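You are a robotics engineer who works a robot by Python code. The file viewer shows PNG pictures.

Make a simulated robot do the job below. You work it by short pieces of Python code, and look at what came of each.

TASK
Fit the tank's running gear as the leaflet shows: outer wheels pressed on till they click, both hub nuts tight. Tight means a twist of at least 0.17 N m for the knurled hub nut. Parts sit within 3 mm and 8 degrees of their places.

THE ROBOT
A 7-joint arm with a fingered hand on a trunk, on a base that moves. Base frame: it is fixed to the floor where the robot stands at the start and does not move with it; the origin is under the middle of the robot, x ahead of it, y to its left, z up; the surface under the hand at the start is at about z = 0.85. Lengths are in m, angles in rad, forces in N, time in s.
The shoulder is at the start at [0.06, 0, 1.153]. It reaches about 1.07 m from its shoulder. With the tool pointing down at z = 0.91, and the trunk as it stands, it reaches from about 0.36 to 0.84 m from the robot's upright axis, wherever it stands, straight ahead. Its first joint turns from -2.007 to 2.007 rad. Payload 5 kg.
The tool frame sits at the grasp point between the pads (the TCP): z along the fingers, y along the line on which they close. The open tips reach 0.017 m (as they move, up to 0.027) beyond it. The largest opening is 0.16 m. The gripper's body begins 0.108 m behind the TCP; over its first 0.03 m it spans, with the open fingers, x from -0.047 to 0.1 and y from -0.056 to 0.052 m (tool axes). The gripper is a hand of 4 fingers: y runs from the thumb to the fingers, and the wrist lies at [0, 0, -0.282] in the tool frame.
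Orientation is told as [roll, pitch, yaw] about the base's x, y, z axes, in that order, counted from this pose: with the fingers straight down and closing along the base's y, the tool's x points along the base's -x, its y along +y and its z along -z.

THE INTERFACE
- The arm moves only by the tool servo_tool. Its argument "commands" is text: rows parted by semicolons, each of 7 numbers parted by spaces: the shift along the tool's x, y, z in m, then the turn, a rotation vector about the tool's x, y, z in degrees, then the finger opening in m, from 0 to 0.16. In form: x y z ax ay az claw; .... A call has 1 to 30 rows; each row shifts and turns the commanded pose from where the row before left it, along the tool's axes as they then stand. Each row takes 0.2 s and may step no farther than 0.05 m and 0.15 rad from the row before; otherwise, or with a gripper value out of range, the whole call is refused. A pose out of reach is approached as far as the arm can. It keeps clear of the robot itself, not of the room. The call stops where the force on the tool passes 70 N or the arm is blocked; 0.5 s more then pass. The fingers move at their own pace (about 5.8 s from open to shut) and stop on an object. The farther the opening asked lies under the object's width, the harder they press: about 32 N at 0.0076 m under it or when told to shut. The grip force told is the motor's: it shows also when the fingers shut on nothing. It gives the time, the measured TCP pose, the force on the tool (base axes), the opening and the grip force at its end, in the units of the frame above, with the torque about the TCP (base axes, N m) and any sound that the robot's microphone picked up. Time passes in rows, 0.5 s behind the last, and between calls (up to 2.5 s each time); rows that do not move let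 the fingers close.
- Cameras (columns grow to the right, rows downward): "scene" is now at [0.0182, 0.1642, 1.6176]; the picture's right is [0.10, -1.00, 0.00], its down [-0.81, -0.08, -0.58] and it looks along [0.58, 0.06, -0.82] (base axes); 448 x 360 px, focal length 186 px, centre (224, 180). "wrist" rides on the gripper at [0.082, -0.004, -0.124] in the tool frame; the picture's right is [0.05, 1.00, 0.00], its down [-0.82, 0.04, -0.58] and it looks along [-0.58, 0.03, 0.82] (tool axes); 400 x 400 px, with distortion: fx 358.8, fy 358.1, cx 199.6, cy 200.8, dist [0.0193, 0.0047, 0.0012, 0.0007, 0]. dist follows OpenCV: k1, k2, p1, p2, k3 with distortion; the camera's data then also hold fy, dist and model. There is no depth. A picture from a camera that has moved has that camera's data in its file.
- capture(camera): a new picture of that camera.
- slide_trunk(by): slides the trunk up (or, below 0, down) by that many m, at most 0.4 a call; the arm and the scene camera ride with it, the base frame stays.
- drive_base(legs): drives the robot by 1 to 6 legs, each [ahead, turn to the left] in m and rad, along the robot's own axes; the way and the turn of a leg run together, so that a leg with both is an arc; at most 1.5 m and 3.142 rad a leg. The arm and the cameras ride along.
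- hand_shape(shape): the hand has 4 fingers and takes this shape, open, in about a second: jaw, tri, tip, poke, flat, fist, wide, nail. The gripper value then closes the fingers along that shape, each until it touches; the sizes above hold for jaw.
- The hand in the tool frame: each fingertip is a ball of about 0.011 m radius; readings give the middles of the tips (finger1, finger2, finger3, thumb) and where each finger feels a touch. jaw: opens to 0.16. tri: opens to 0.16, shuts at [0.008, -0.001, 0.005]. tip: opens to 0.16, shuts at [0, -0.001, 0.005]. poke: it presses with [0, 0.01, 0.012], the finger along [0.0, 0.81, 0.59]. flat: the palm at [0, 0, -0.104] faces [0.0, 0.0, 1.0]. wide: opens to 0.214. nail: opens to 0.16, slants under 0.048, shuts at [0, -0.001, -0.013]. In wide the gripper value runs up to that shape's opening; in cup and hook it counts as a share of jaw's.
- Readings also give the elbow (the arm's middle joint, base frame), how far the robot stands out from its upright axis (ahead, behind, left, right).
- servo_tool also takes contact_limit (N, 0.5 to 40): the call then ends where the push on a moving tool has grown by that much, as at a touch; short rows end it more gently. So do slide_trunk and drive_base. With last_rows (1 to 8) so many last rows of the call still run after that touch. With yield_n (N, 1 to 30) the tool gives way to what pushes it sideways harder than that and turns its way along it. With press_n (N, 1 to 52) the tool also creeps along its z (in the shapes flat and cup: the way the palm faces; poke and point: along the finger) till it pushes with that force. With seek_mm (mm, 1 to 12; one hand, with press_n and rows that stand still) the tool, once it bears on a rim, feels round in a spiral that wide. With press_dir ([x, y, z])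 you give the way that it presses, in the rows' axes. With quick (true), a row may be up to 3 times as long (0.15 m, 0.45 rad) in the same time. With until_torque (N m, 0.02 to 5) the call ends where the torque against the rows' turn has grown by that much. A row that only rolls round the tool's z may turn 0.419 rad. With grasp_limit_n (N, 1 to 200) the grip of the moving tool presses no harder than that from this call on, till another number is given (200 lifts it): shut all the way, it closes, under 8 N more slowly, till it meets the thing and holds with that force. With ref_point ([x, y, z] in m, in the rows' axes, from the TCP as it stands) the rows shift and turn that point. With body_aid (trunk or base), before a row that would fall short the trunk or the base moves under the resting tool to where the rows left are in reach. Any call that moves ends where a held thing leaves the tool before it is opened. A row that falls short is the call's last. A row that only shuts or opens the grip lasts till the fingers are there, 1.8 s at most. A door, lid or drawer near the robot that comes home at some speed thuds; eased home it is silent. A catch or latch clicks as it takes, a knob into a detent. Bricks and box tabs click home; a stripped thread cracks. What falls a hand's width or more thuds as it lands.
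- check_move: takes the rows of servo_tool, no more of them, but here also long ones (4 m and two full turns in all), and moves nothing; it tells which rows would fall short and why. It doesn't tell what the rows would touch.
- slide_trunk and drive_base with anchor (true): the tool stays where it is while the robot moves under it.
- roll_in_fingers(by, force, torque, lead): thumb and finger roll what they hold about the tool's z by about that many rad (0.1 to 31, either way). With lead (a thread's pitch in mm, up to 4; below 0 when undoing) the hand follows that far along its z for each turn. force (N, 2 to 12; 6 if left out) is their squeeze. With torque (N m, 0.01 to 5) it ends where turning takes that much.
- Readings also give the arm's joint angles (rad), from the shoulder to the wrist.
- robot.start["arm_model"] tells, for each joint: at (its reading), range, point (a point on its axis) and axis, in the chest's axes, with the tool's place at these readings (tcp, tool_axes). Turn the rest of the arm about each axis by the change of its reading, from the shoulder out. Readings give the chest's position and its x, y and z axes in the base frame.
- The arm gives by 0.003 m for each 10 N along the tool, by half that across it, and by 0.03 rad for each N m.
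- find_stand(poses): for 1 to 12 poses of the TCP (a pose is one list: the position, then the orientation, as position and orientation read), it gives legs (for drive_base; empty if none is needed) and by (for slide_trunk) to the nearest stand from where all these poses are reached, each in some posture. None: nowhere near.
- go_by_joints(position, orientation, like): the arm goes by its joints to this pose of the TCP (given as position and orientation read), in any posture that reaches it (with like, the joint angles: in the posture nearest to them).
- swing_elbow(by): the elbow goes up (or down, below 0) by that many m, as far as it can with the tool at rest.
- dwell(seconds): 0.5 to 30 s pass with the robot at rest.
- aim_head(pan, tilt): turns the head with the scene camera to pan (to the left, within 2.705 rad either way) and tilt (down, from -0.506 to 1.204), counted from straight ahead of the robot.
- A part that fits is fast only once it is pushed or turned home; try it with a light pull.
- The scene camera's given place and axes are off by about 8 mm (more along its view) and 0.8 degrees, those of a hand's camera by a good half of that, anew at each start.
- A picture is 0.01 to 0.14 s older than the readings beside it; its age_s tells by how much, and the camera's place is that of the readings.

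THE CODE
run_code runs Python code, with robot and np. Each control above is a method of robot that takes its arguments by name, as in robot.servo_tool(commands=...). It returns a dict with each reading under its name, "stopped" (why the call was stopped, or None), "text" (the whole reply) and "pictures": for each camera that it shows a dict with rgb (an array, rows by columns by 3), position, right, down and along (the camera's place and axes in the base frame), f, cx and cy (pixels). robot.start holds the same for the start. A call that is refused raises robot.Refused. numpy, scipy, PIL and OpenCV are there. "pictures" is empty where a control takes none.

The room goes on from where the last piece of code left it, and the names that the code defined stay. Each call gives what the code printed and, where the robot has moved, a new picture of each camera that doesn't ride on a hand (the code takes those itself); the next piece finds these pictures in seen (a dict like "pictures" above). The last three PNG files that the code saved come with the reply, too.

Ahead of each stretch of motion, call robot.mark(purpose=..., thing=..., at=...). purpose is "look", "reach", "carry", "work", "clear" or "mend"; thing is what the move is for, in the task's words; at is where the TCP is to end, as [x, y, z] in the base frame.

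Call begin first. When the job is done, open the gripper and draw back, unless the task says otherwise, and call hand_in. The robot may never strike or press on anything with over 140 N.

Request:
begin()

```text
The code runs in /workdir/runs/start0.
clock: 0.0
position: [0.5455, -0.0074, 1.2181]
orientation: [-0.001, -0.001, 0.0]
force: [0.0, -0.2, -0.9]
ft_torque: [0.01, -0.04, 0.01]
width: 0.1598
grip_force: 0.0
shape: jaw
fingertips: [[0.0294, 0.09, 0.0071], [0.0003, 0.0906, 0.0071], [-0.0296, 0.0891, 0.0068], [0.0002, -0.0918, 0.0044]]
joint angles: [0.168, 0.136, 0.168, 1.616, -0.527, 1.667, -2.072]
elbow: [0.1515, -0.0105, 1.5318]
trunk travel left (down, up): [-0.762, 0.228]
robot x, y, heading: [0.0025, -0.0011, -0.004]
stands out: [0.608, 0.302, 0.345, 0.345]
chest position: [0.0003, -0.0004, 1.1527]
chest axes: [[1.0, 0.0, 0.0], [0.0, 1.0, -0.0001], [0.0, 0.0001, 1.0]]
head pan, tilt: [0.096, 0.953]
at 0 s; pictures: scene
```

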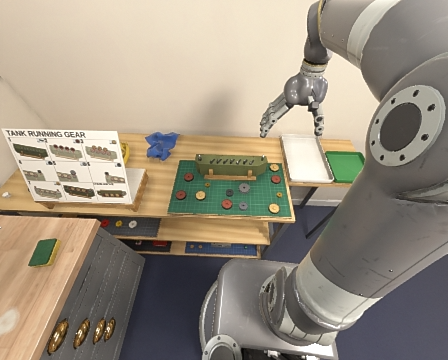

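```python
from PIL import Image
import cv2
print(robot.start.keys())
print(robot.start['arm_model'])
r=robot.capture(camera='scene'); print(r['text'])
p=r['pictures']['scene']; print({k:v for k,v in p.items() if k!='rgb'})
im=Image.fromarray(p['rgb'])
im.crop((0,110,150,220)).resize((1200,880),Image.BICUBIC).save('a.png')
im.crop((155,135,305,235)).resize((1200,800),Image.BICUBIC).save('b.png')
r=robot.capture(camera='wrist'); p=r['pictures']['wrist']; print({k:v for k,v in p.items() if k!='rgb'})
Image.fromarray(p['rgb']).resize((800,800),Image.BICUBIC).save('c.png')
```

```text
dict_keys(['stopped', 'text', 'clock', 'position', 'orientation', 'force', 'ft_torque', 'width', 'grip_force', 'shape', 'fingertips', 'joint angles', 'elbow', 'trunk travel left (down, up)', 'robot x, y, heading', 'stands out', 'chest position', 'chest axes', 'head pan, tilt', 'pictures', 'arm_model'])
{'at': [0.16773, 0.13631, 0.16808, 1.61583, -0.52622, 1.66644, -2.07101], 'range': [[-1.95477, 1.95477], [-0.31416, 2.70526], [-2.56563, 2.56563], [0.03491, 2.56563], [-2.86234, 2.86234], [-2.86234, 2.86234], [-3.00197, 3.00197]], 'point': [[0.06, -0.0001, -0.0999], [0.06, -0.0001, 0.0001], [0.0755, -0.0027, 0.1151], [0.151, -0.0088, 0.3781], [0.2818, -0.0093, 0.3945], [0.5448, -0.0085, 0.3468], [0.5448, -0.0085, 0.2768]], 'axis': [[0.0, 0.0001, -1.0], [0.1669, 0.986, 0.0001], [0.1339, -0.0227, 0.9907], [0.0012, 0.9997, 0.0228], [0.9839, 0.0029, -0.1784], [0.4154, 0.7599, -0.5001], [0.0001, 0.0001, -1.0]], 'slides': [False, False, False, False, False, False, False], 'tcp': [0.5448, -0.0085, 0.0651], 'tool_axes': [[-1.0, 0.0001, -0.0001], [0.0001, 1.0, 0.0001], [0.0001, 0.0001, -1.0]]}
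taken
{'position': array([0.0182, 0.1642, 1.6176]), 'right': array([ 9.610e-02, -9.954e-01,  1.000e-04]), 'down': array([-0.8113, -0.0783, -0.5793]), 'along': array([ 0.5767,  0.0556, -0.8151]), 'f': 186.1, 'cx': 224.0, 'cy': 180.0, 'age_s': 0.052}
{'position': array([ 0.4629, -0.0127,  1.341 ]), 'right': array([-0.052 ,  0.9987,  0.0011]), 'down': array([0.8154, 0.0418, 0.5774]), 'along': array([ 0.5766,  0.0309, -0.8165]), 'f': 358.8, 'cx': 199.6, 'cy': 200.8, 'fy': 358.1, 'dist': array([0.0193, 0.0047, 0.0012, 0.0007, 0.    ]), 'model': 'radial', 'age_s': 0.037}
at 0 s; pictures: a.png, b.png, c.png
```

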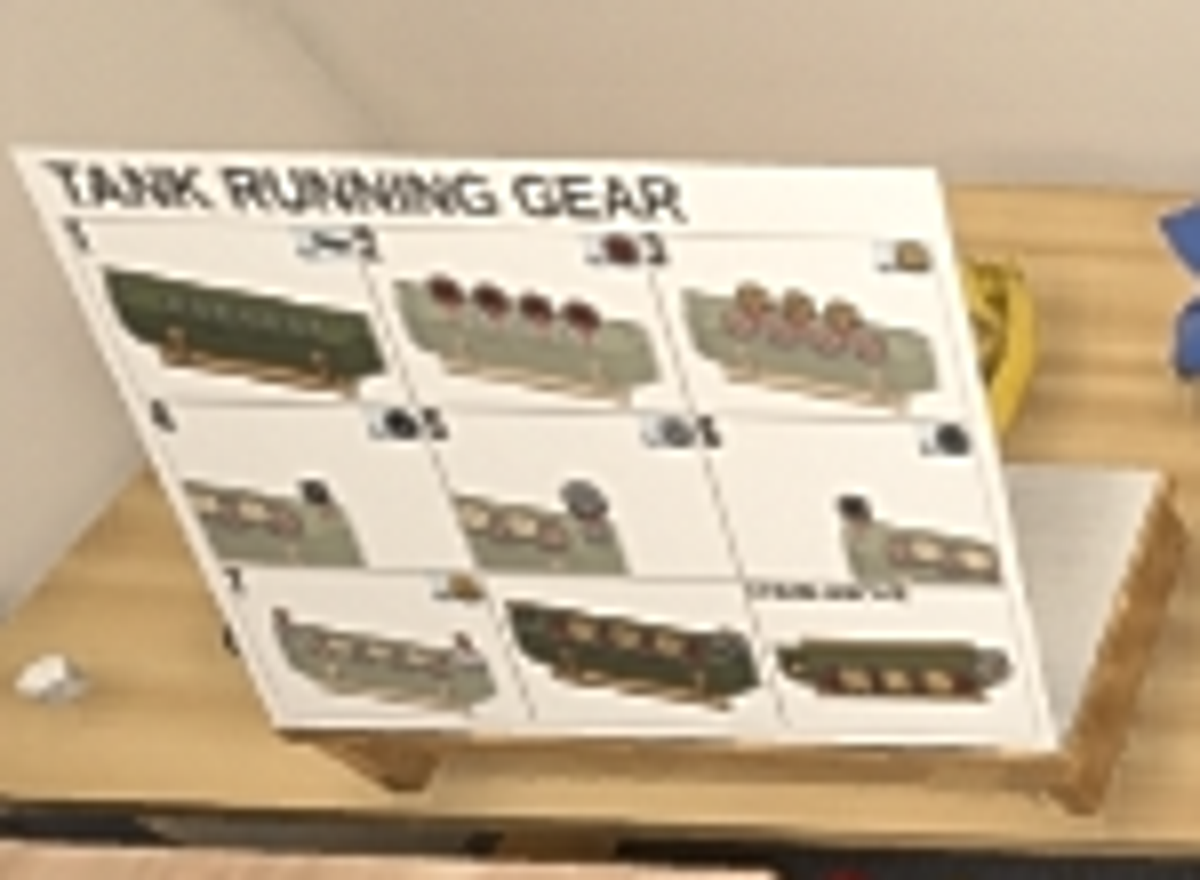

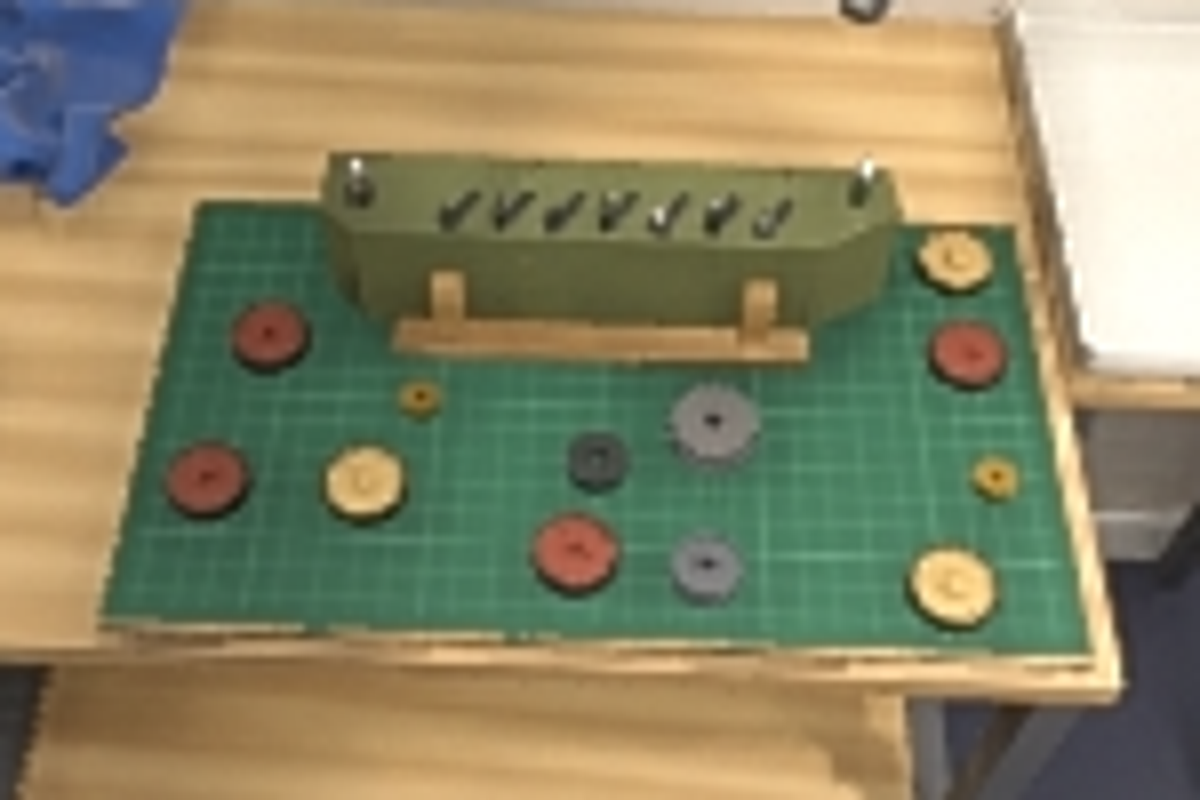

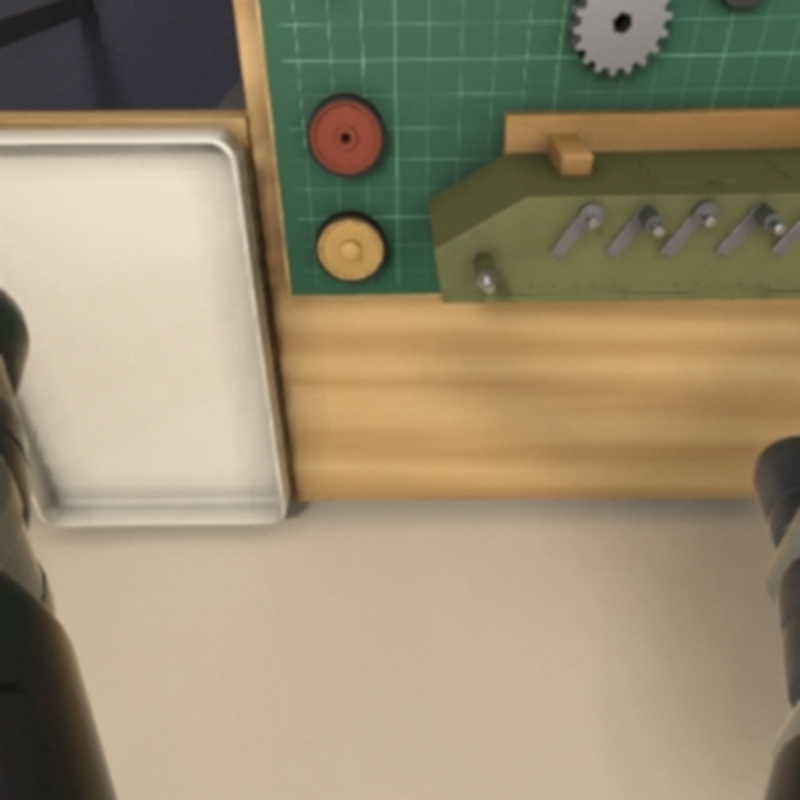

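```python
from scipy.spatial.transform import Rotation as Rot
def cap(cam,n=1):
    acc=None
    for i in range(n):
        p=robot.capture(camera=cam)['pictures'][cam]
        acc=p['rgb'].astype(float) if acc is None else acc+p['rgb']
    p=dict(p); p['rgb']=np.clip(acc/n+0.5,0,255).astype(np.uint8); p['fl']=acc/n
    return p
def ray(p,u,v):
    fx=p['f']; fy=p.get('fy',fx)
    if 'dist' in p:
        K=np.array([[fx,0,p['cx']],[0,fy,p['cy']],[0,0,1]])
        x,y=cv2.undistortPoints(np.array([[[u,v]]],float),K,np.array(p['dist']))[0,0]
    else:
        x=(u-p['cx'])/fx; y=(v-p['cy'])/fy
    d=np.array(p['along'])+x*np.array(p['right'])+y*np.array(p['down'])
    return d/np.linalg.norm(d)
def onz(p,u,v,z):
    d=ray(p,u,v); o=np.array(p['position']); return o+d*(z-o[2])/d[2]
def proj(p,X):
    X=np.atleast_2d(X)-np.array(p['position'])
    c=np.stack([X@p['right'],X@p['down'],X@p['along']],1)
    x=c[:,0]/c[:,2]; y=c[:,1]/c[:,2]
    if 'dist' in p:
        k1,k2,p1,p2,k3=p['dist']; r2=x*x+y*y; s=1+k1*r2+k2*r2*r2
        x,y=x*s+2*p1*x*y+p2*(r2+2*x*x), y*s+p1*(r2+2*y*y)+2*p2*x*y
    return np.stack([p['cx']+p['f']*x,p['cy']+p.get('fy',p['f'])*y],1)
S0=cap('scene',12); W0=cap('wrist',8)
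src=np.float32([[10/8,110+147/8],[937/8,110+168/8],[1058/8,110+750/8],[277/8,110+726/8]])-0.5
dst=np.float32([[0,0],[1200,0],[1200,900],[0,900]])
M=cv2.getPerspectiveTransform(src,dst)
Image.fromarray(cv2.warpPerspective(S0['rgb'],M,(1200,900),flags=cv2.INTER_LANCZOS4)).save('a.png')
Image.fromarray(S0['rgb']).resize((1344,1080),Image.LANCZOS).save('b.png')
pts={'r1':(270,334),'r2':(207,478),'r3':(576,549),'r4':(967,352),'y1':(364,481),'y2':(955,259),'y3':(952,584),'n1':(420,397),'n2':(995,477),'dark':(597,459),'spr':(714,421),'idl':(707,565)}
for k,(u,v) in pts.items(): print(k,onz(S0,155+u/8,135+v/8,0.86).round(4))
for k,(u,v) in {'bl':(277,726),'br':(1058,750)}.items(): print(k,onz(S0,u/8,110+v/8,0.9).round(4))
print(onz(W0,345/2,138/2,0.86),onz(W0,350/2,249/2,0.86),onz(W0,622/2,22/2,0.86))
```

```text
r1 [0.5571 0.3953 0.86  ]
r2 [0.4494 0.4106 0.86  ]
r3 [0.4234 0.1894 0.86  ]
r4 [ 0.5854 -0.0424  0.86  ]
y1 [0.4563 0.3179 0.86  ]
y2 [ 0.6605 -0.0394  0.86  ]
y3 [ 0.4216 -0.0236  0.86  ]
n1 [0.5187 0.2938 0.86  ]
n2 [ 0.4949 -0.053   0.86  ]
dark [0.4847 0.1822 0.86  ]
spr [0.5185 0.1137 0.86  ]
idl [0.4203 0.1144 0.86  ]
bl [0.335  1.0286 0.9   ]
br [0.3619 0.5971 0.9   ]
[ 0.59419361 -0.04068459  0.86      ] [ 0.67096929 -0.03649829  0.86      ] [0.51916422 0.12320392 0.86      ]
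at 0 s; pictures: a.png, b.png
```

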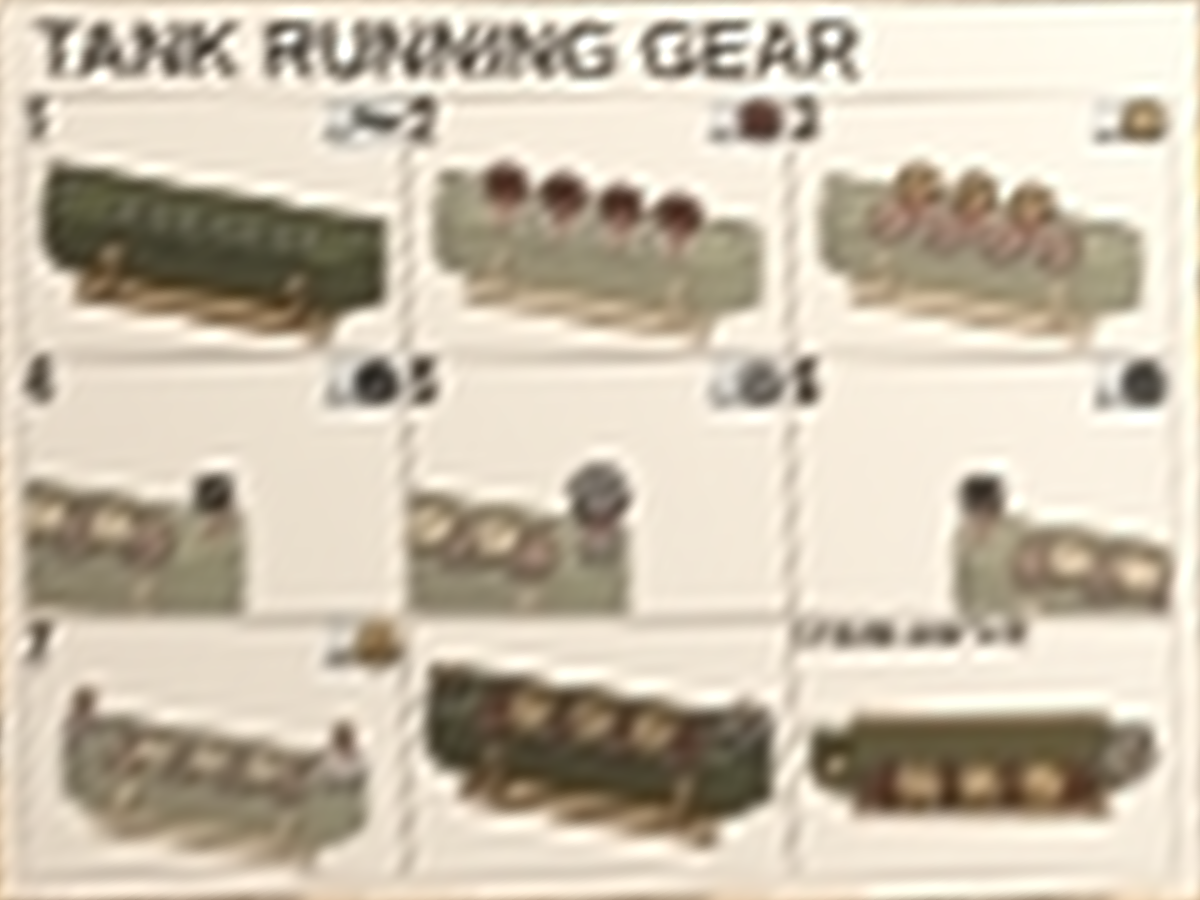

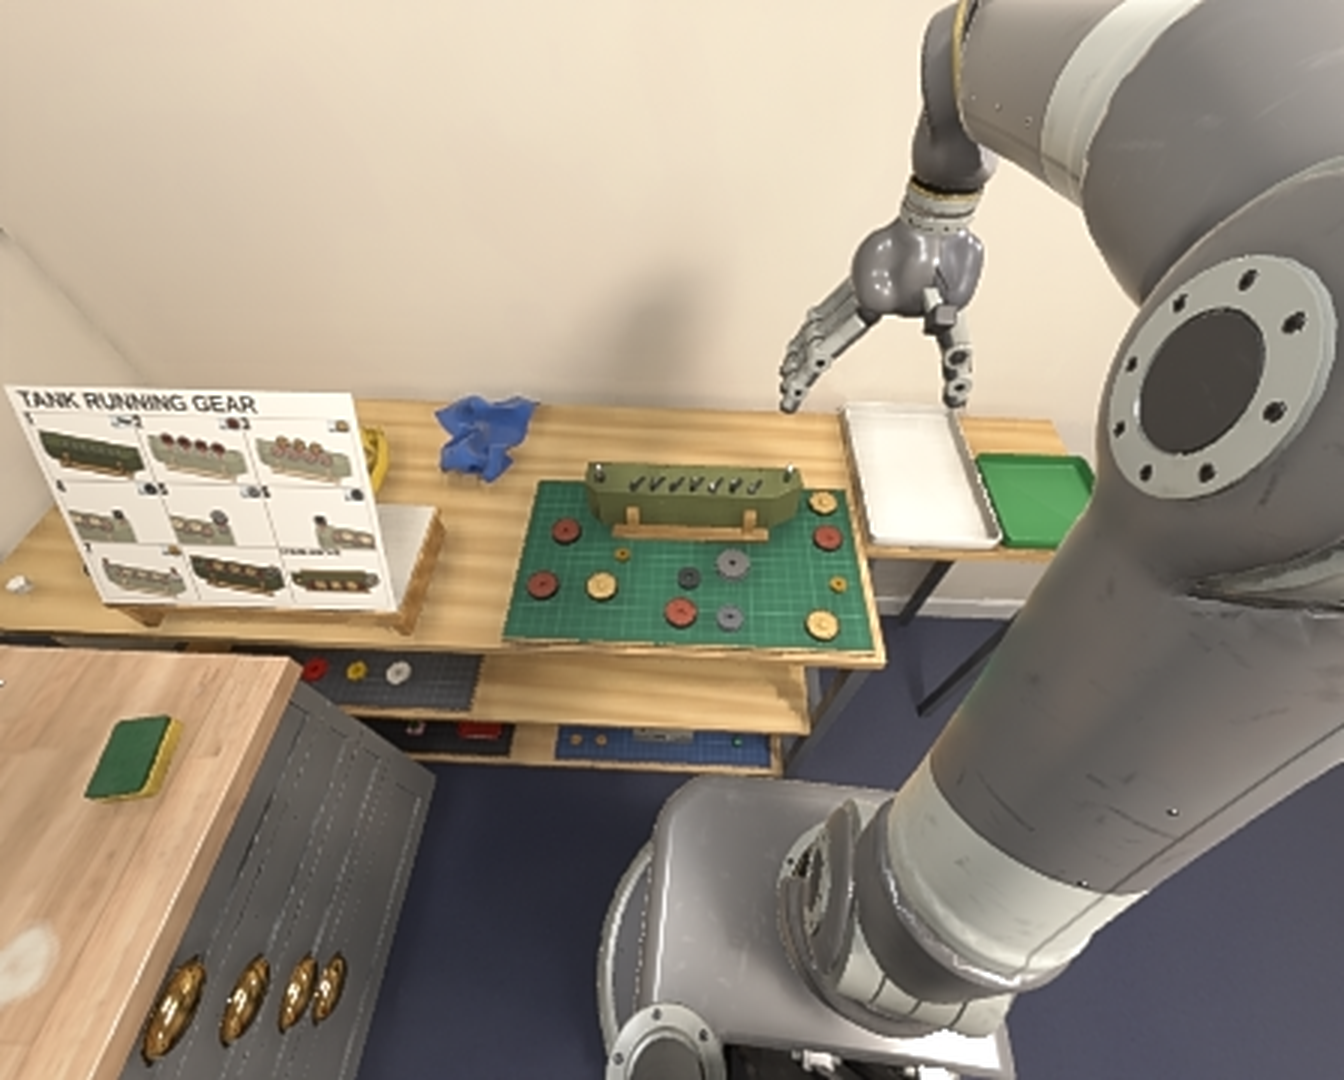

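```python
R0=np.diag([-1.,1,-1])
def Rof(rpy): return Rot.from_euler('xyz',rpy).as_matrix()@R0
class St: pass
st=St(); st.p=np.array(robot.start['position'],float); st.R=Rof([0,0,0]); st.w=0.16; st.last=robot.start
def show(r,keys=('clock','stopped','position','orientation','force','ft_torque','width','grip_force')):
    print({k:(np.round(r[k],4).tolist() if isinstance(r.get(k),(list,np.ndarray)) else r.get(k)) for k in keys})
    ex=[k for k in r if k not in robot.start]
    if ex: print('  extra',{k:r[k] for k in ex})
def rows_for(poses):
    p,R=st.p.copy(),st.R.copy(); out=[]
    for (p2,R2,w) in poses:
        d=R.T@(p2-p); rv=Rot.from_matrix(R.T@R2).as_rotvec(degrees=True)
        out.append(' '.join('%.5f'%x for x in [*d,*rv,w])); p,R=p2,R2
    return '; '.join(out)
def run(poses,quiet=False,**kw):
    r=robot.servo_tool(commands=rows_for(poses),**kw)
    st.p,st.R,st.w=np.array(poses[-1][0]),poses[-1][1],poses[-1][2]; st.last=r
    if r['stopped'] or 'press_n' in kw:
        st.p=np.array(r['position'],float)
    if not quiet: show(r)
    return r
def path(way,yaw=None,w=None,v=0.03,rot=0.12,R=None,nmin=2,blend=0.02,wramp=False):
    # way: list of points; corners rounded; eased speed
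    P=[st.p.copy()]+[np.array(x,float) for x in way]
    pts=[P[0]]
    for i in range(1,len(P)-1):
        a,b,c=P[i-1],P[i],P[i+1]; la=np.linalg.norm(a-b); lc=np.linalg.norm(c-b)
        A=b+(a-b)/la*min(blend,la/2); C=b+(c-b)/lc*min(blend,lc/2)
        for t in np.linspace(0,1,9): pts.append((1-t)**2*A+2*t*(1-t)*b+t*t*C)
    pts.append(P[-1]); pts=np.array(pts)
    s=np.r_[0,np.cumsum(np.linalg.norm(np.diff(pts,axis=0),axis=1)+1e-12)]
    R2=R if R is not None else (st.R if yaw is None else Rof([0,0,yaw]))
    rv=Rot.from_matrix(st.R.T@R2).as_rotvec()
    n=int(max(nmin,np.ceil(s[-1]/v*1.25),np.ceil(np.linalg.norm(rv)/rot*1.25))); n=min(n,30)
    t=(np.arange(n)+0.5)/n; vel=np.minimum(1,np.minimum(t,1-t)/0.2); f=np.cumsum(vel)/vel.sum()
    w=st.w if w is None else w
    return [(np.array([np.interp(x*s[-1],s,pts[:,k]) for k in range(3)]),st.R@Rot.from_rotvec(rv*x).as_matrix(),w) for x in f]
V=[]
def snap(name=None,n=6,scale=2):
    p=cap('wrist',n); r=st.last
    p['tp']=np.array(r['position'],float); p['tR']=Rof(r['orientation']); p['cp']=st.p.copy(); p['cR']=st.R.copy(); p['tips']=np.array(r['fingertips'])
    V.append(p)
    if name: Image.fromarray(p['rgb']).resize((int(400*scale),)*2,Image.BICUBIC).save(name)
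    print('view',len(V)-1)
    return p
W0['tp']=st.p.copy(); W0['tR']=Rof(robot.start['orientation']); W0['cp']=st.p.copy(); W0['cR']=st.R.copy(); V.append(W0)
robot.mark(purpose='reach',thing='inner wheel (red), first',at=[0.56,0.397,0.872])
r=robot.hand_shape(shape='tip'); print(r['text'])
r=run(path([[0.553,0.21,1.15]],yaw=-np.radians(50),w=0.075)); snap('a.png',scale=2.5)
r=run(path([[0.56,0.385,1.06]],yaw=-np.pi/2,w=0.075)); snap('b.png',scale=2.5)
print(r['text'])
```

```text
clock: 0.9
position: [0.5455, -0.0074, 1.2181]
orientation: [-0.001, -0.001, 0.0]
force: [-0.5, 0.3, -0.9]
ft_torque: [-0.01, 0.0, -0.01]
width: 0.1598
grip_force: 0.1
shape: tip
fingertips: [[0.03, 0.1232, -0.0137], [0.0003, 0.0906, 0.0071], [-0.0299, 0.1226, -0.0135], [0.0003, -0.0932, 0.0041]]
joint angles: [0.168, 0.136, 0.168, 1.616, -0.525, 1.667, -2.072]
elbow: [0.1515, -0.0105, 1.5318]
trunk travel left (down, up): [-0.762, 0.228]
robot x, y, heading: [0.0025, -0.0011, -0.004]
stands out: [0.608, 0.302, 0.345, 0.345]
chest position: [0.0004, -0.0004, 1.1527]
chest axes: [[1.0, 0.0, -0.0001], [0.0, 1.0, -0.0001], [0.0001, 0.0001, 1.0]]
head pan, tilt: [0.096, 0.953]
{'clock': 3.4, 'stopped': None, 'position': [0.5533, 0.2098, 1.1496], 'orientation': [0.002, -0.002, -0.871], 'force': [-0.7, -0.1, -0.3], 'ft_torque': [0.03, 0.0, -0.03], 'width': 0.0747, 'grip_force': 0.2}
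  extra {"joints allow a turn about the tool's z of": [3.84, -2.443]}
view 1
{'clock': 5.7, 'stopped': None, 'position': [0.5596, 0.3841, 1.0597], 'orientation': [0.003, -0.002, -1.571], 'force': [-0.2, 0.1, 0.7], 'ft_torque': [0.01, 0.01, -0.04], 'width': 0.0747, 'grip_force': 0.1}
  extra {"joints allow a turn about the tool's z of": [4.189, -3.491]}
view 2
clock: 5.7
position: [0.5596, 0.3841, 1.0597]
orientation: [0.003, -0.002, -1.571]
force: [-0.2, 0.1, 0.7]
ft_torque: [0.01, 0.01, -0.04]
width: 0.0747
grip_force: 0.1
shape: tip
fingertips: [[0.0299, 0.1253, -0.0144], [0.0, 0.0479, 0.0073], [-0.0294, 0.1247, -0.0152], [-0.0007, -0.0499, 0.0037]]
joint angles: [-0.545, 0.602, 0.171, 1.354, -0.51, 1.412, 0.321]
elbow: [0.2708, 0.1371, 1.4532]
joints allow a turn about the tool's z of: [4.189, -3.491]
trunk travel left (down, up): [-0.762, 0.228]
robot x, y, heading: [0.0025, -0.0011, -0.004]
stands out: [0.699, 0.302, 0.491, 0.345]
chest position: [0.0003, -0.0004, 1.1527]
chest axes: [[1.0, 0.0, 0.0], [0.0, 1.0, -0.0001], [0.0, 0.0001, 1.0]]
head pan, tilt: [0.096, 0.953]
at 6 s; pictures: scene, a.png, b.png
```

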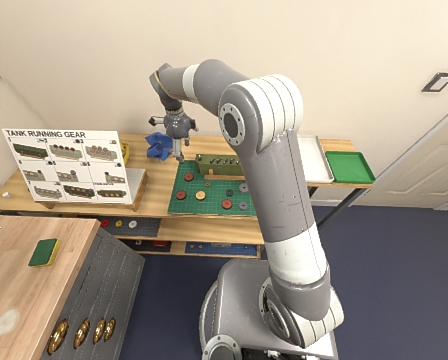

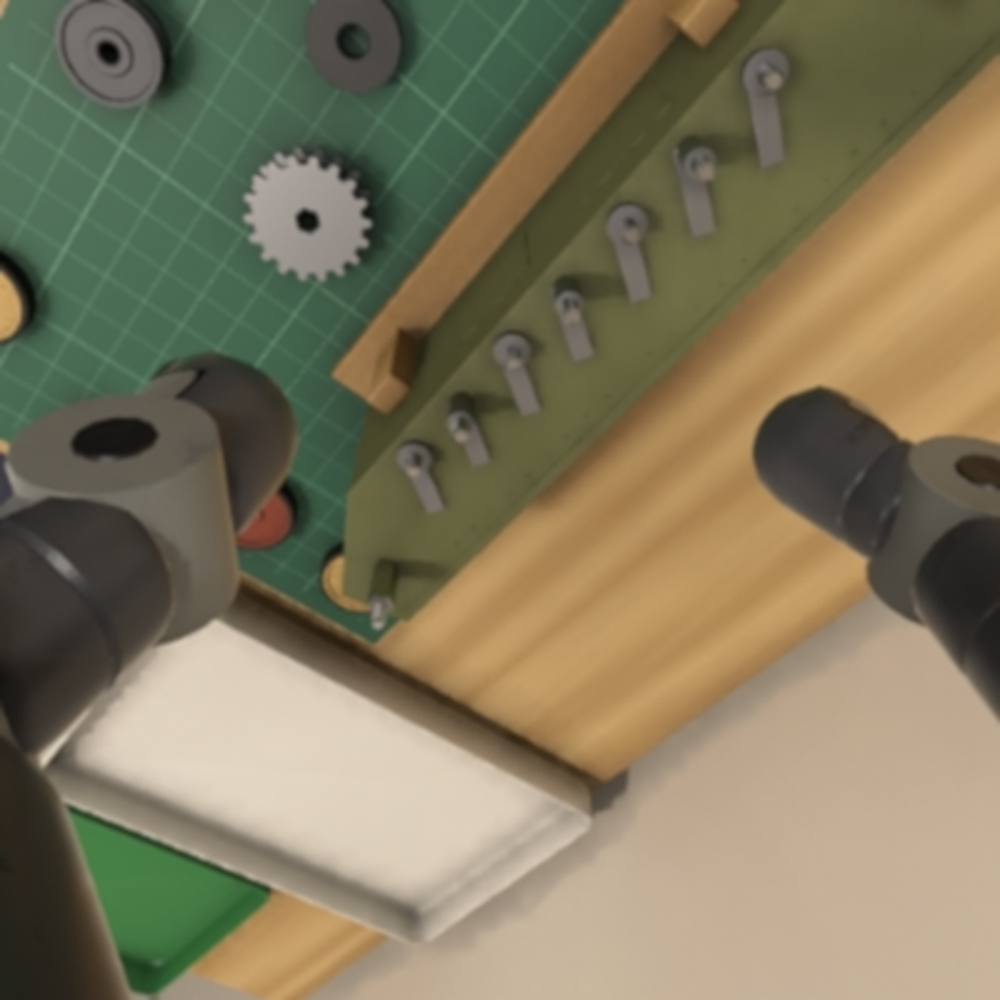

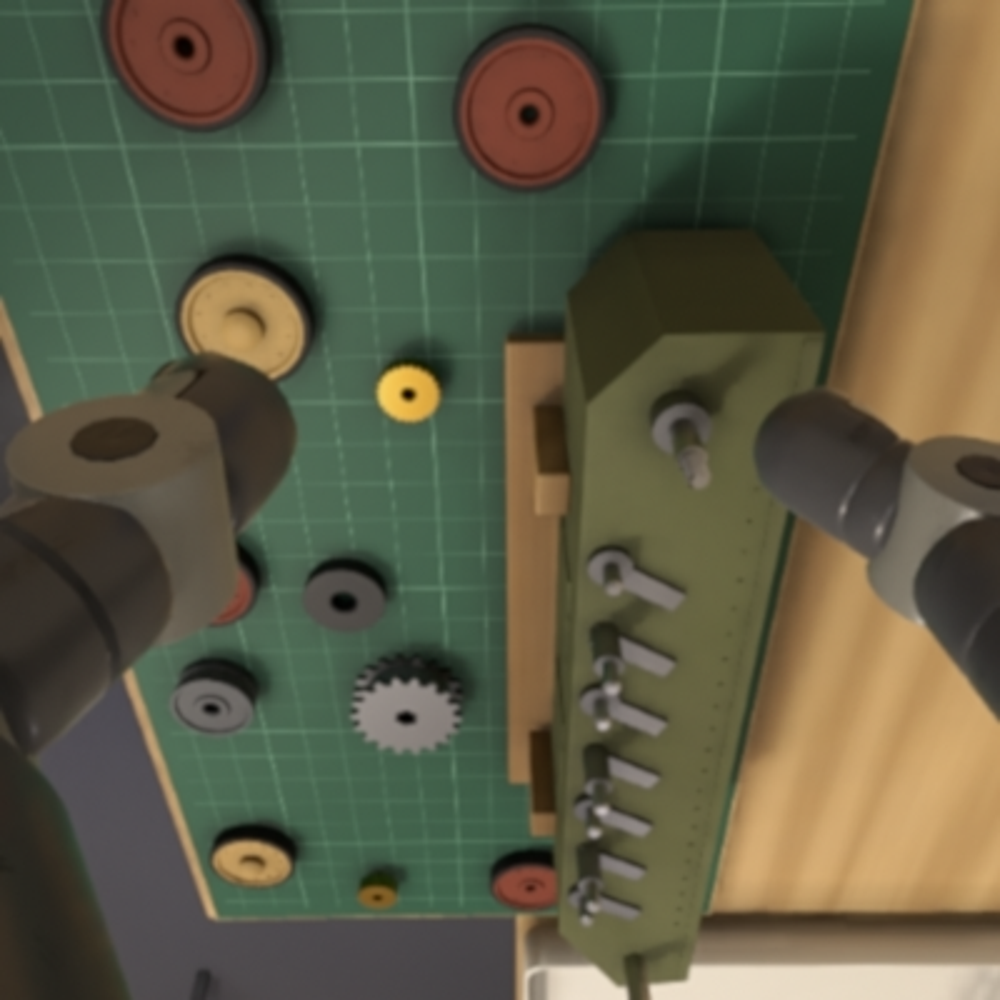

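```python
from PIL import ImageDraw
def zoom(p,u,v,h=20,s=8,gain=1.0,marks=None,grid=True):
    # returns crop centred at pixel (u,v) (pixel-centre coords); output px (X,Y) -> u-h+X/s
    M=np.array([[1/s,0,u-h],[0,1/s,v-h]],float)
    im=cv2.warpAffine(p['fl'].astype(np.float32),M,(int(2*h*s),int(2*h*s)),flags=cv2.INTER_CUBIC|cv2.WARP_INVERSE_MAP)
    im=Image.fromarray(np.clip(im*gain,0,255).astype(np.uint8)); d=ImageDraw.Draw(im)
    if grid:
        stp=5 if h<=25 else (10 if h<=60 else 20)
        for a in range(int(np.ceil((u-h)/stp))*stp,int(u+h)+1,stp):
            X=(a-u+h)*s; d.line([X,0,X,6],fill='white'); d.text((X+2,6),str(a),fill='white')
        for a in range(int(np.ceil((v-h)/stp))*stp,int(v+h)+1,stp):
            Y=(a-v+h)*s; d.line([0,Y,6,Y],fill='white'); d.text((8,Y-5),str(a),fill='white')
    if marks is not None:
        for a,b in marks:
            X=(a-u+h)*s;Y=(b-v+h)*s; d.ellipse([X-1.5,Y-1.5,X+1.5,Y+1.5],fill='cyan')
    return im
def tile(ims,nc,name):
    w=max(i.size[0] for i in ims); h=max(i.size[1] for i in ims); nr=-(-len(ims)//nc)
    T=Image.new('RGB',(w*nc,h*nr))
    for k,i in enumerate(ims): T.paste(i,((k%nc)*w,(k//nc)*h))
    T.save(name)
tile([zoom(V[1],u,v,20,10,1.5) for u,v in [(307,30),(280,65),(252,92),(228,122),(205,142),(184,168),(166,185),(152,240),(123,88)]],3,'a.png')
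tile([zoom(V[2],u,v,20,10,1.5) for u,v in [(275,178),(245,230),(242,272),(238,320),(235,355),(162,286),(163,157),(211,46),(137,240)]],3,'b.png')
tile([zoom(V[0],u,v,20,10,1.5) for u,v in [(243,137),(296,109),(327,112),(354,108),(385,111),(311,15),(172,69),(175,124)]],3,'c.png')
```

```text
at 6 s; pictures: a.png, b.png, c.png
```

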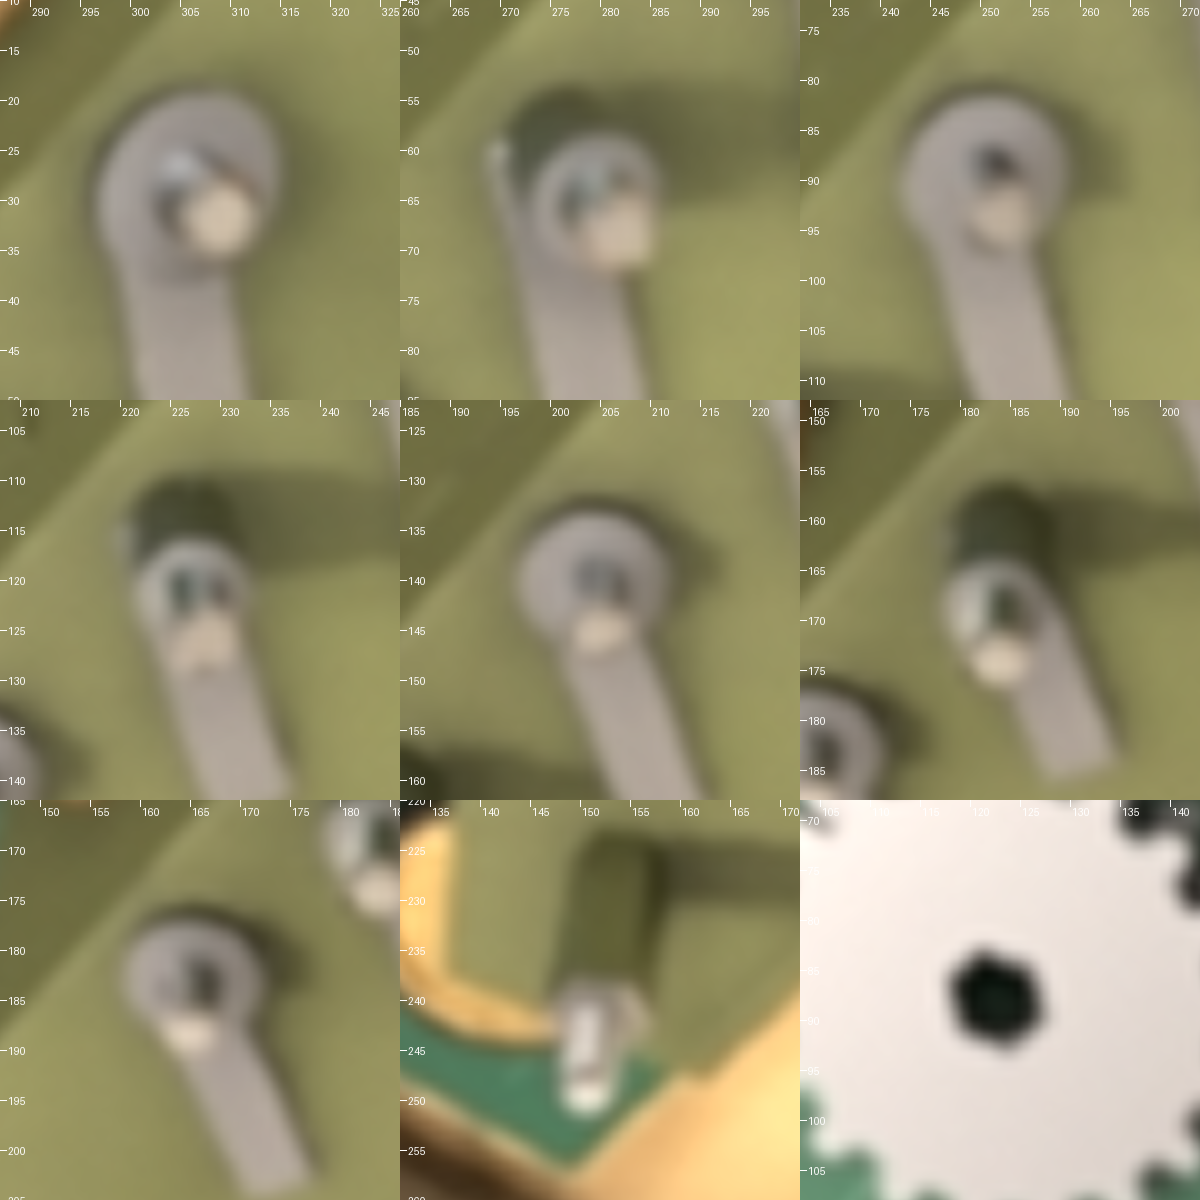

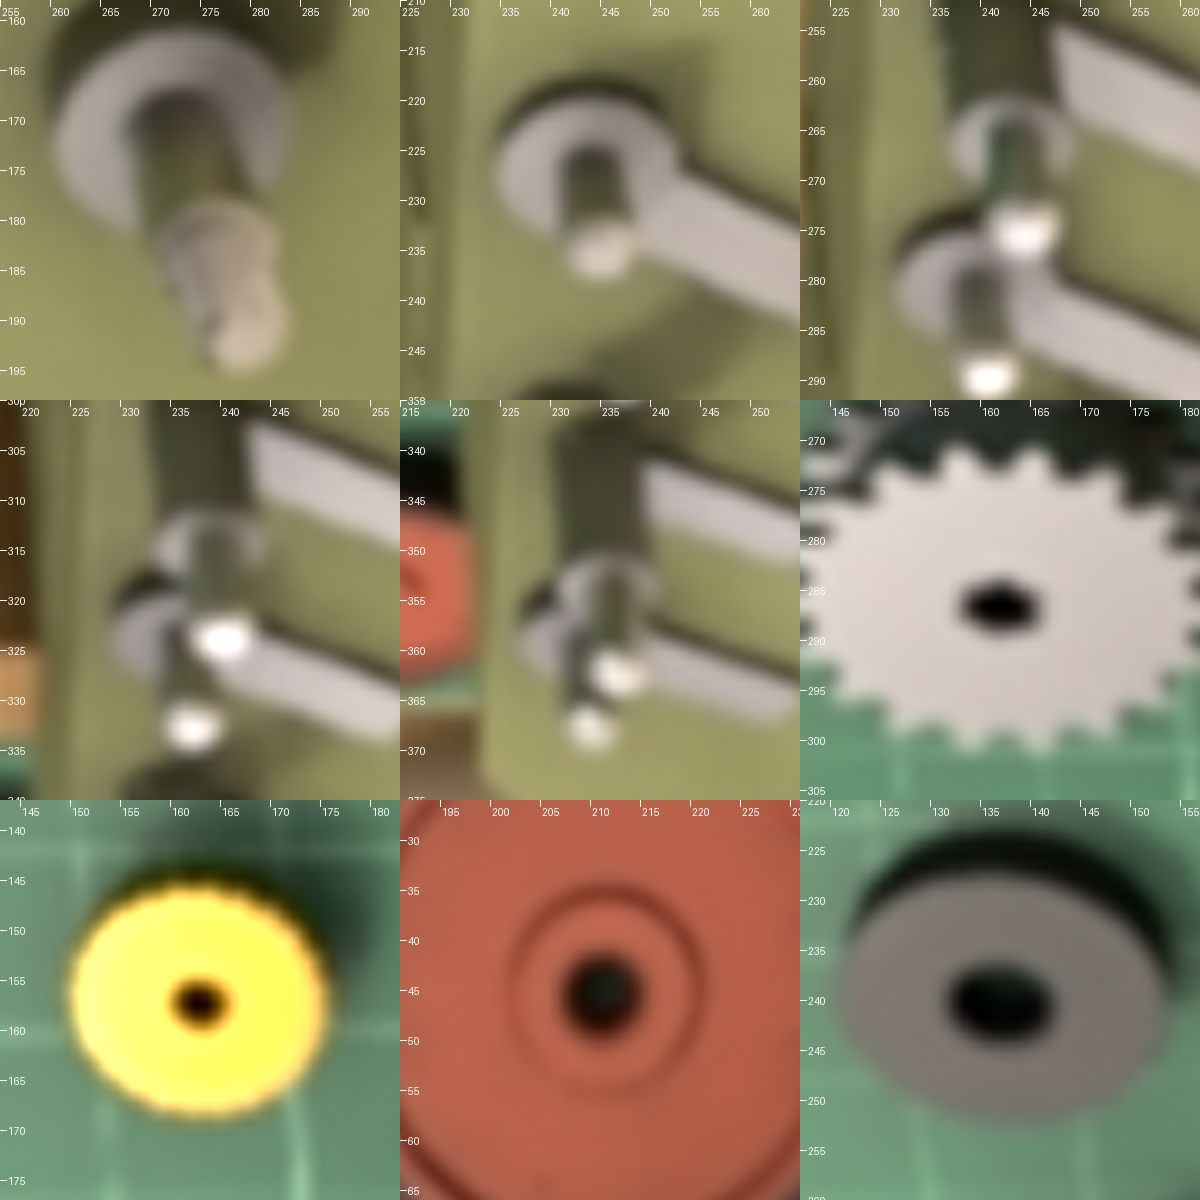

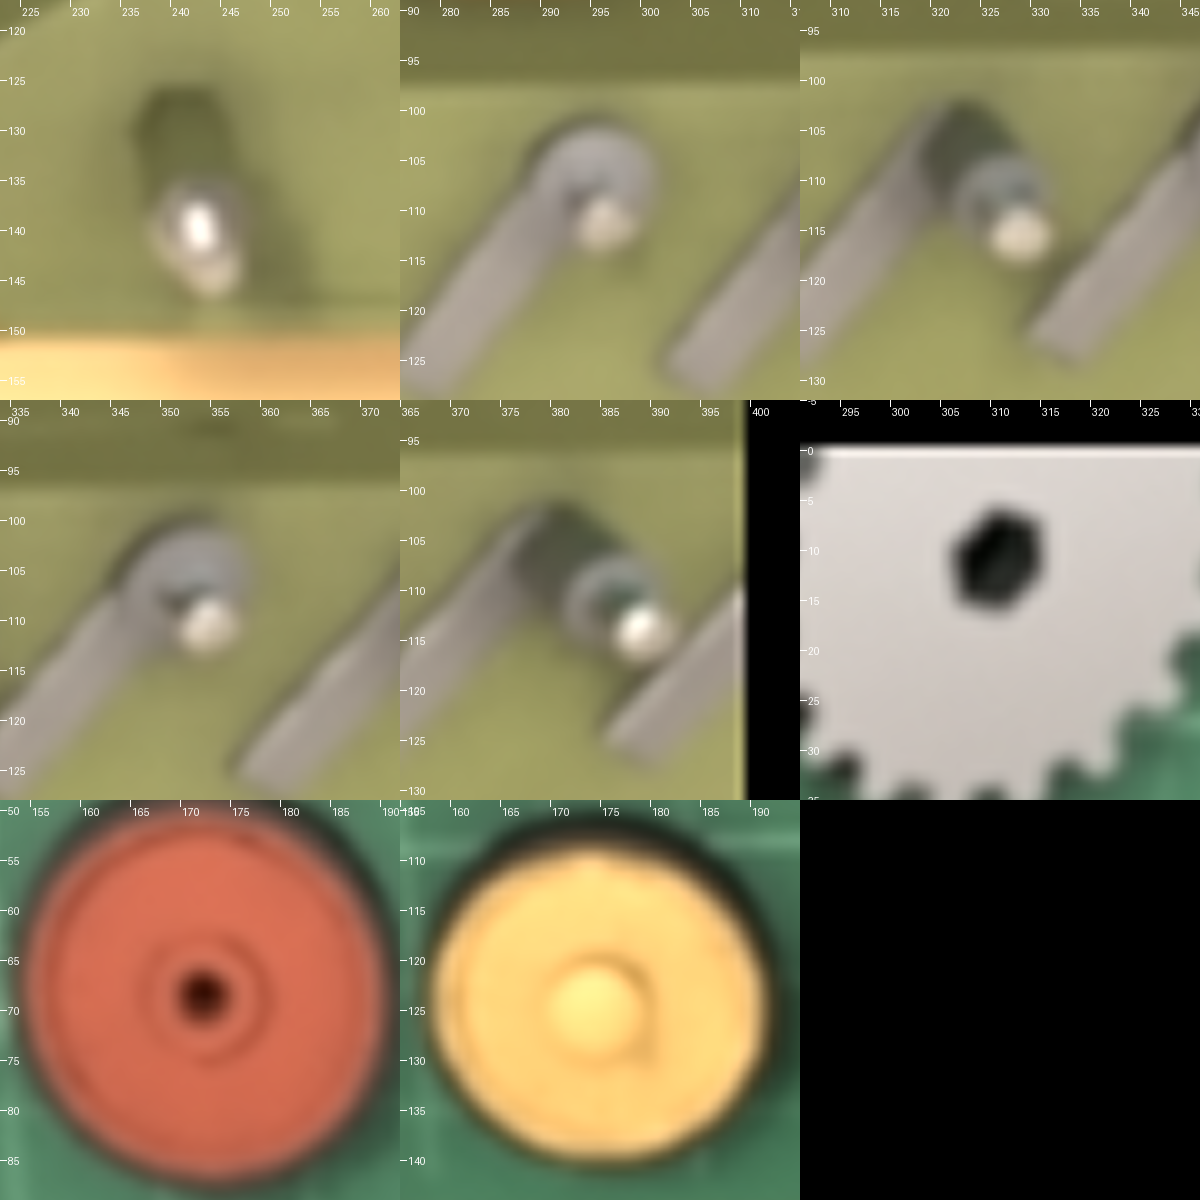

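```python
from scipy.optimize import least_squares
def darkc(p,u,v,h=6):
    g=p['fl'].mean(2) if False else p['fl'][:,:,0]
    for it in range(3):
        u0,v0=int(round(u)),int(round(v)); ys,xs=np.mgrid[max(0,v0-h):min(400,v0+h+1),max(0,u0-h):min(400,u0+h+1)]
        a=g[ys,xs]; m=(xs-u)**2+(ys-v)**2<=h*h
        lo=a[m].min(); hi=np.percentile(a[m],80); w=np.clip((0.7*hi+0.3*lo-a)/(0.4*(hi-lo)),0,1)*m
        u,v=(w*xs).sum()/w.sum(),(w*ys).sum()/w.sum()
    return (round(u,2),round(v,2))
OBS={1:dict(a1=(308.9,31.8),c1=(305.8,28.0),a2=(282,68.2),a3=(252,93.8),a4=(228.6,125.8),a5=(205,145),a6=(183.9,174.3),a7=(164.8,188.2),sR=(150.6,249.3),spr=darkc(V[1],122.6,87.9,8),idl=darkc(V[1],43,20.5,7),spc=darkc(V[1],141,16,10)),
 2:dict(a1=(245.1,235.2),c1=(243.8,227.0),a2=(244.4,275.3),a3=(240.9,289.8),a4=(240.4,323.9),a5=(237.2,333),a6=(236.7,362.5),a7=(234.1,368),spr=darkc(V[2],162,286.7),spc=darkc(V[2],137.1,240.4,8),idl=darkc(V[2],84,283,4),r4=darkc(V[2],212,354.5,3)),
 0:dict(sR=(244.2,144),a7=(296.4,111.4),a6=(329,115.5),a5=(354.7,110.6),a4=(389.3,114.2),spr=darkc(V[0],310.7,11,8),r4=darkc(V[0],172.3,68.5,5))}
print(OBS)
def corr(p,he,dv=None):
    C=np.stack([p['right'],p['down'],p['along']],1); U,_,Vt=np.linalg.svd(C); C=U@Vt
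    pos=np.array(p['position'])+C@he[:3]; C=C@Rot.from_rotvec(he[3:6]).as_matrix()
    if dv is not None:
        D=Rot.from_rotvec(dv[3:]).as_matrix(); pos=p['tp']+D@(pos-p['tp'])+dv[:3]; C=D@C
    q=dict(p); q.update(position=pos,right=C[:,0],down=C[:,1],along=C[:,2]); return q
def tri(obs):
    A=np.zeros((3,3)); b=np.zeros(3)
    for p,(u,v) in obs:
        d=ray(p,u,v); M=np.eye(3)-np.outer(d,d); A+=M; b+=M@p['position']
    return np.linalg.solve(A,b)
def BA(verbose=True):
    global HE,PT,DV
    vs=sorted(OBS); names=sorted({k for v in vs for k in OBS[v] if sum(k in OBS[w] for w in vs)>1})
    X0=[tri([(V[v],OBS[v][k]) for v in vs if k in OBS[v]]) for k in names]
    x0=np.r_[np.zeros(6+6*len(vs)),np.ravel(X0)]
    def f(x,ret=False):
        he=x[:6]; dv=x[6:6+6*len(vs)].reshape(-1,6); X=x[6+6*len(vs):].reshape(-1,3)
        res=[he[:3]/0.004,he[3:]/0.007,(dv[:,:3]/0.0003).ravel(),(dv[:,3:]/0.0015).ravel()]; rr={}
        for i,v in enumerate(vs):
            ks=[k for k in OBS[v] if k in names]
            if not ks: continue
            e=proj(corr(V[v],he,dv[i]),X[[names.index(k) for k in ks]])-np.array([OBS[v][k] for k in ks])
            res.append(e.ravel()/0.35); rr[v]={k:np.round(a,1).tolist() for k,a in zip(ks,e) if np.abs(a).max()>0.7}
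        return rr if ret else np.concatenate(res)
    s=least_squares(f,x0,x_scale=0.001,loss='soft_l1',f_scale=2)
    sd=np.sqrt(np.diag(np.linalg.inv(s.jac.T@s.jac)))
    HE=s.x[:6]; n0=6+6*len(vs); PT=dict(zip(names,s.x[n0:].reshape(-1,3))); DV=dict(zip(vs,s.x[6:n0].reshape(-1,6)))
    print('cost',round(s.cost,1),'HE',HE.round(4),'sd',sd[:6].round(4)); print('outl',{k:v for k,v in f(s.x,True).items() if v})
    if verbose:
        for k,d in zip(names,sd[n0:].reshape(-1,3)): print(k,PT[k].round(4),(d*1000).round(1))
BA()
def cam(i): return corr(V[i],HE,DV.get(i if i>=0 else len(V)+i))
for p in V:
    C=np.stack([p['right'],p['down'],p['along']],1)
    print((p['tR'].T@(p['position']-p['tp'])).round(4),(p['tR'].T@C).round(4).tolist())
```

```text
{1: {'a1': (308.9, 31.8), 'c1': (305.8, 28.0), 'a2': (282, 68.2), 'a3': (252, 93.8), 'a4': (228.6, 125.8), 'a5': (205, 145), 'a6': (183.9, 174.3), 'a7': (164.8, 188.2), 'sR': (150.6, 249.3), 'spr': (np.float64(122.58), np.float64(87.91)), 'idl': (np.float64(42.99), np.float64(20.64)), 'spc': (np.float64(139.75), np.float64(16.09))}, 2: {'a1': (245.1, 235.2), 'c1': (243.8, 227.0), 'a2': (244.4, 275.3), 'a3': (240.9, 289.8), 'a4': (240.4, 323.9), 'a5': (237.2, 333), 'a6': (236.7, 362.5), 'a7': (234.1, 368), 'spr': (np.float64(162.04), np.float64(286.74)), 'spc': (np.float64(137.04), np.float64(240.46)), 'idl': (np.float64(84.12), np.float64(283.08)), 'r4': (np.float64(211.78), np.float64(354.68))}, 0: {'sR': (244.2, 144), 'a7': (296.4, 111.4), 'a6': (329, 115.5), 'a5': (354.7, 110.6), 'a4': (389.3, 114.2), 'spr': (np.float64(310.75), np.float64(10.96)), 'r4': (np.float64(172.3), np.float64(68.58))}}
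cost 4.6 HE [-0.0018  0.0048  0.0031 -0.0059  0.0016  0.006 ] sd [0.0023 0.0031 0.0039 0.0037 0.0038 0.0047]
outl {}
a1 [0.5978 0.2803 0.976 ] [1.5 1.2 5. ]
a2 [0.5993 0.25   0.9887] [1.4 1.2 5. ]
a3 [0.6012 0.2193 0.9769] [1.4 1.3 5.1]
a4 [0.6028 0.1891 0.9892] [1.3 1.3 5.1]
a5 [0.6046 0.1583 0.9773] [1.3 1.3 5.2]
a6 [0.6064 0.1278 0.9893] [1.3 1.4 5.1]
a7 [0.6079 0.0971 0.9773] [1.3 1.5 5.2]
c1 [0.5973 0.2809 0.9667] [1.5 1.2 5.1]
idl [0.4304 0.1163 0.8846] [2.5 2.3 5.7]
r4 [ 0.5968 -0.0395  0.8799] [1.7 2.1 5.8]
sR [0.6364 0.0426 1.0014] [1.3 1.5 5.1]
spc [0.4967 0.1817 0.877 ] [2.  1.8 5.5]
spr [0.5251 0.1161 0.8872] [1.8 1.8 5.5]
[ 0.0825 -0.0054 -0.123 ] [[0.052, -0.816, -0.5758], [0.9987, 0.0412, 0.0317], [-0.0022, -0.5766, 0.817]]
[ 0.0815 -0.0051 -0.1229] [[0.05, -0.8166, -0.5749], [0.9987, 0.042, 0.027], [0.0021, -0.5755, 0.8178]]
[ 0.0811 -0.0047 -0.1238] [[0.052, -0.8164, -0.5751], [0.9987, 0.0436, 0.0285], [0.0019, -0.5757, 0.8176]]
at 6 s; pictures: none, as the robot has not moved
```

```python
def ortho(p,x,y,z,h=0.04,res=0.0002):
    n=int(round(2*h/res)); g=(np.arange(n)-n/2+0.5)*res
    XX=x-g[:,None]+0*g[None,:]; YY=y-g[None,:]+0*g[:,None]   # up=+x, left=+y
    uv=proj(p,np.stack([XX.ravel(),YY.ravel(),np.full(n*n,z)],1)).astype(np.float32)
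    return cv2.remap(p['fl'].astype(np.float32),uv[:,0].reshape(n,n),uv[:,1].reshape(n,n),cv2.INTER_CUBIC)
def toim(a,g=1): return Image.fromarray(np.clip(a*g,0,255).astype(np.uint8))
def hp(a): g=a[:,:,1]; return cv2.GaussianBlur(g,(0,0),1.5)-cv2.GaussianBlur(g,(0,0),5)
def green(a): return cv2.erode(((a[:,:,1]>a[:,:,0]*1.25)&(a[:,:,1]>60)&(a[:,:,2]>a[:,:,0])).astype(np.uint8),np.ones((15,15)))>0
for (i,j,x,y) in [(1,2,0.48,0.07),(0,2,0.56,0.02),(0,1,0.56,0.02)]:
    out=[]
    for z in np.arange(0.85,0.88,0.001):
        a=ortho(cam(i),x,y,z,0.08,0.0005); b=ortho(cam(j),x,y,z,0.08,0.0005); m=green(a)&green(b)
        out.append((np.corrcoef(hp(a)[m],hp(b)[m])[0,1],z))
    print(i,j,max(out))
def ballmarks(c,X,r):
    d=X-c['position']; d/=np.linalg.norm(d); a=np.cross(d,[0,0,1.]); a/=np.linalg.norm(a); b=np.cross(d,a)
    t=np.linspace(0,2*np.pi,40); return proj(c,X+r*(np.cos(t)[:,None]*a+np.sin(t)[:,None]*b))
def circ(c,X,r,n=48):
    t=np.linspace(0,2*np.pi,n,endpoint=False); return proj(c,np.array(X)+r*np.stack([np.cos(t),np.sin(t),0*t],1))
c=cam(2); ims=[]
for k in (1,3):
    X=c['tp']+c['tR']@c['tips'][k]; uv=proj(c,X)[0]; ims.append(zoom(c,*uv,50,6,1.6,ballmarks(c,X,0.011)))
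X=onz(c,211.1,45.5,0.879); print('r1',X)
ims.append(zoom(c,211,45,50,6,1.6,np.r_[circ(c,X,0.025),circ(c,X,0.003,12)]))
X=onz(c,163,157.3,0.879); print('n1',X)
ims.append(zoom(c,163,157,50,6,1.2,circ(c,X,0.012)))
tile(ims,2,'a.png')
tile([zoom(c,u,v,30,10,1.8) for u,v in [(100,342),(211,352),(85,278),(162,282)]],2,'b.png')
```

```text
1 2 (np.float64(0.8704911697967913), np.float64(0.869))
0 2 (np.float64(0.7145832542674427), np.float64(0.87))
0 1 (np.float64(0.7846095053002982), np.float64(0.871))
r1 [0.56691042 0.39426359 0.879     ]
n1 [0.52757103 0.29169193 0.879     ]
at 6 s; pictures: a.png, b.png
```

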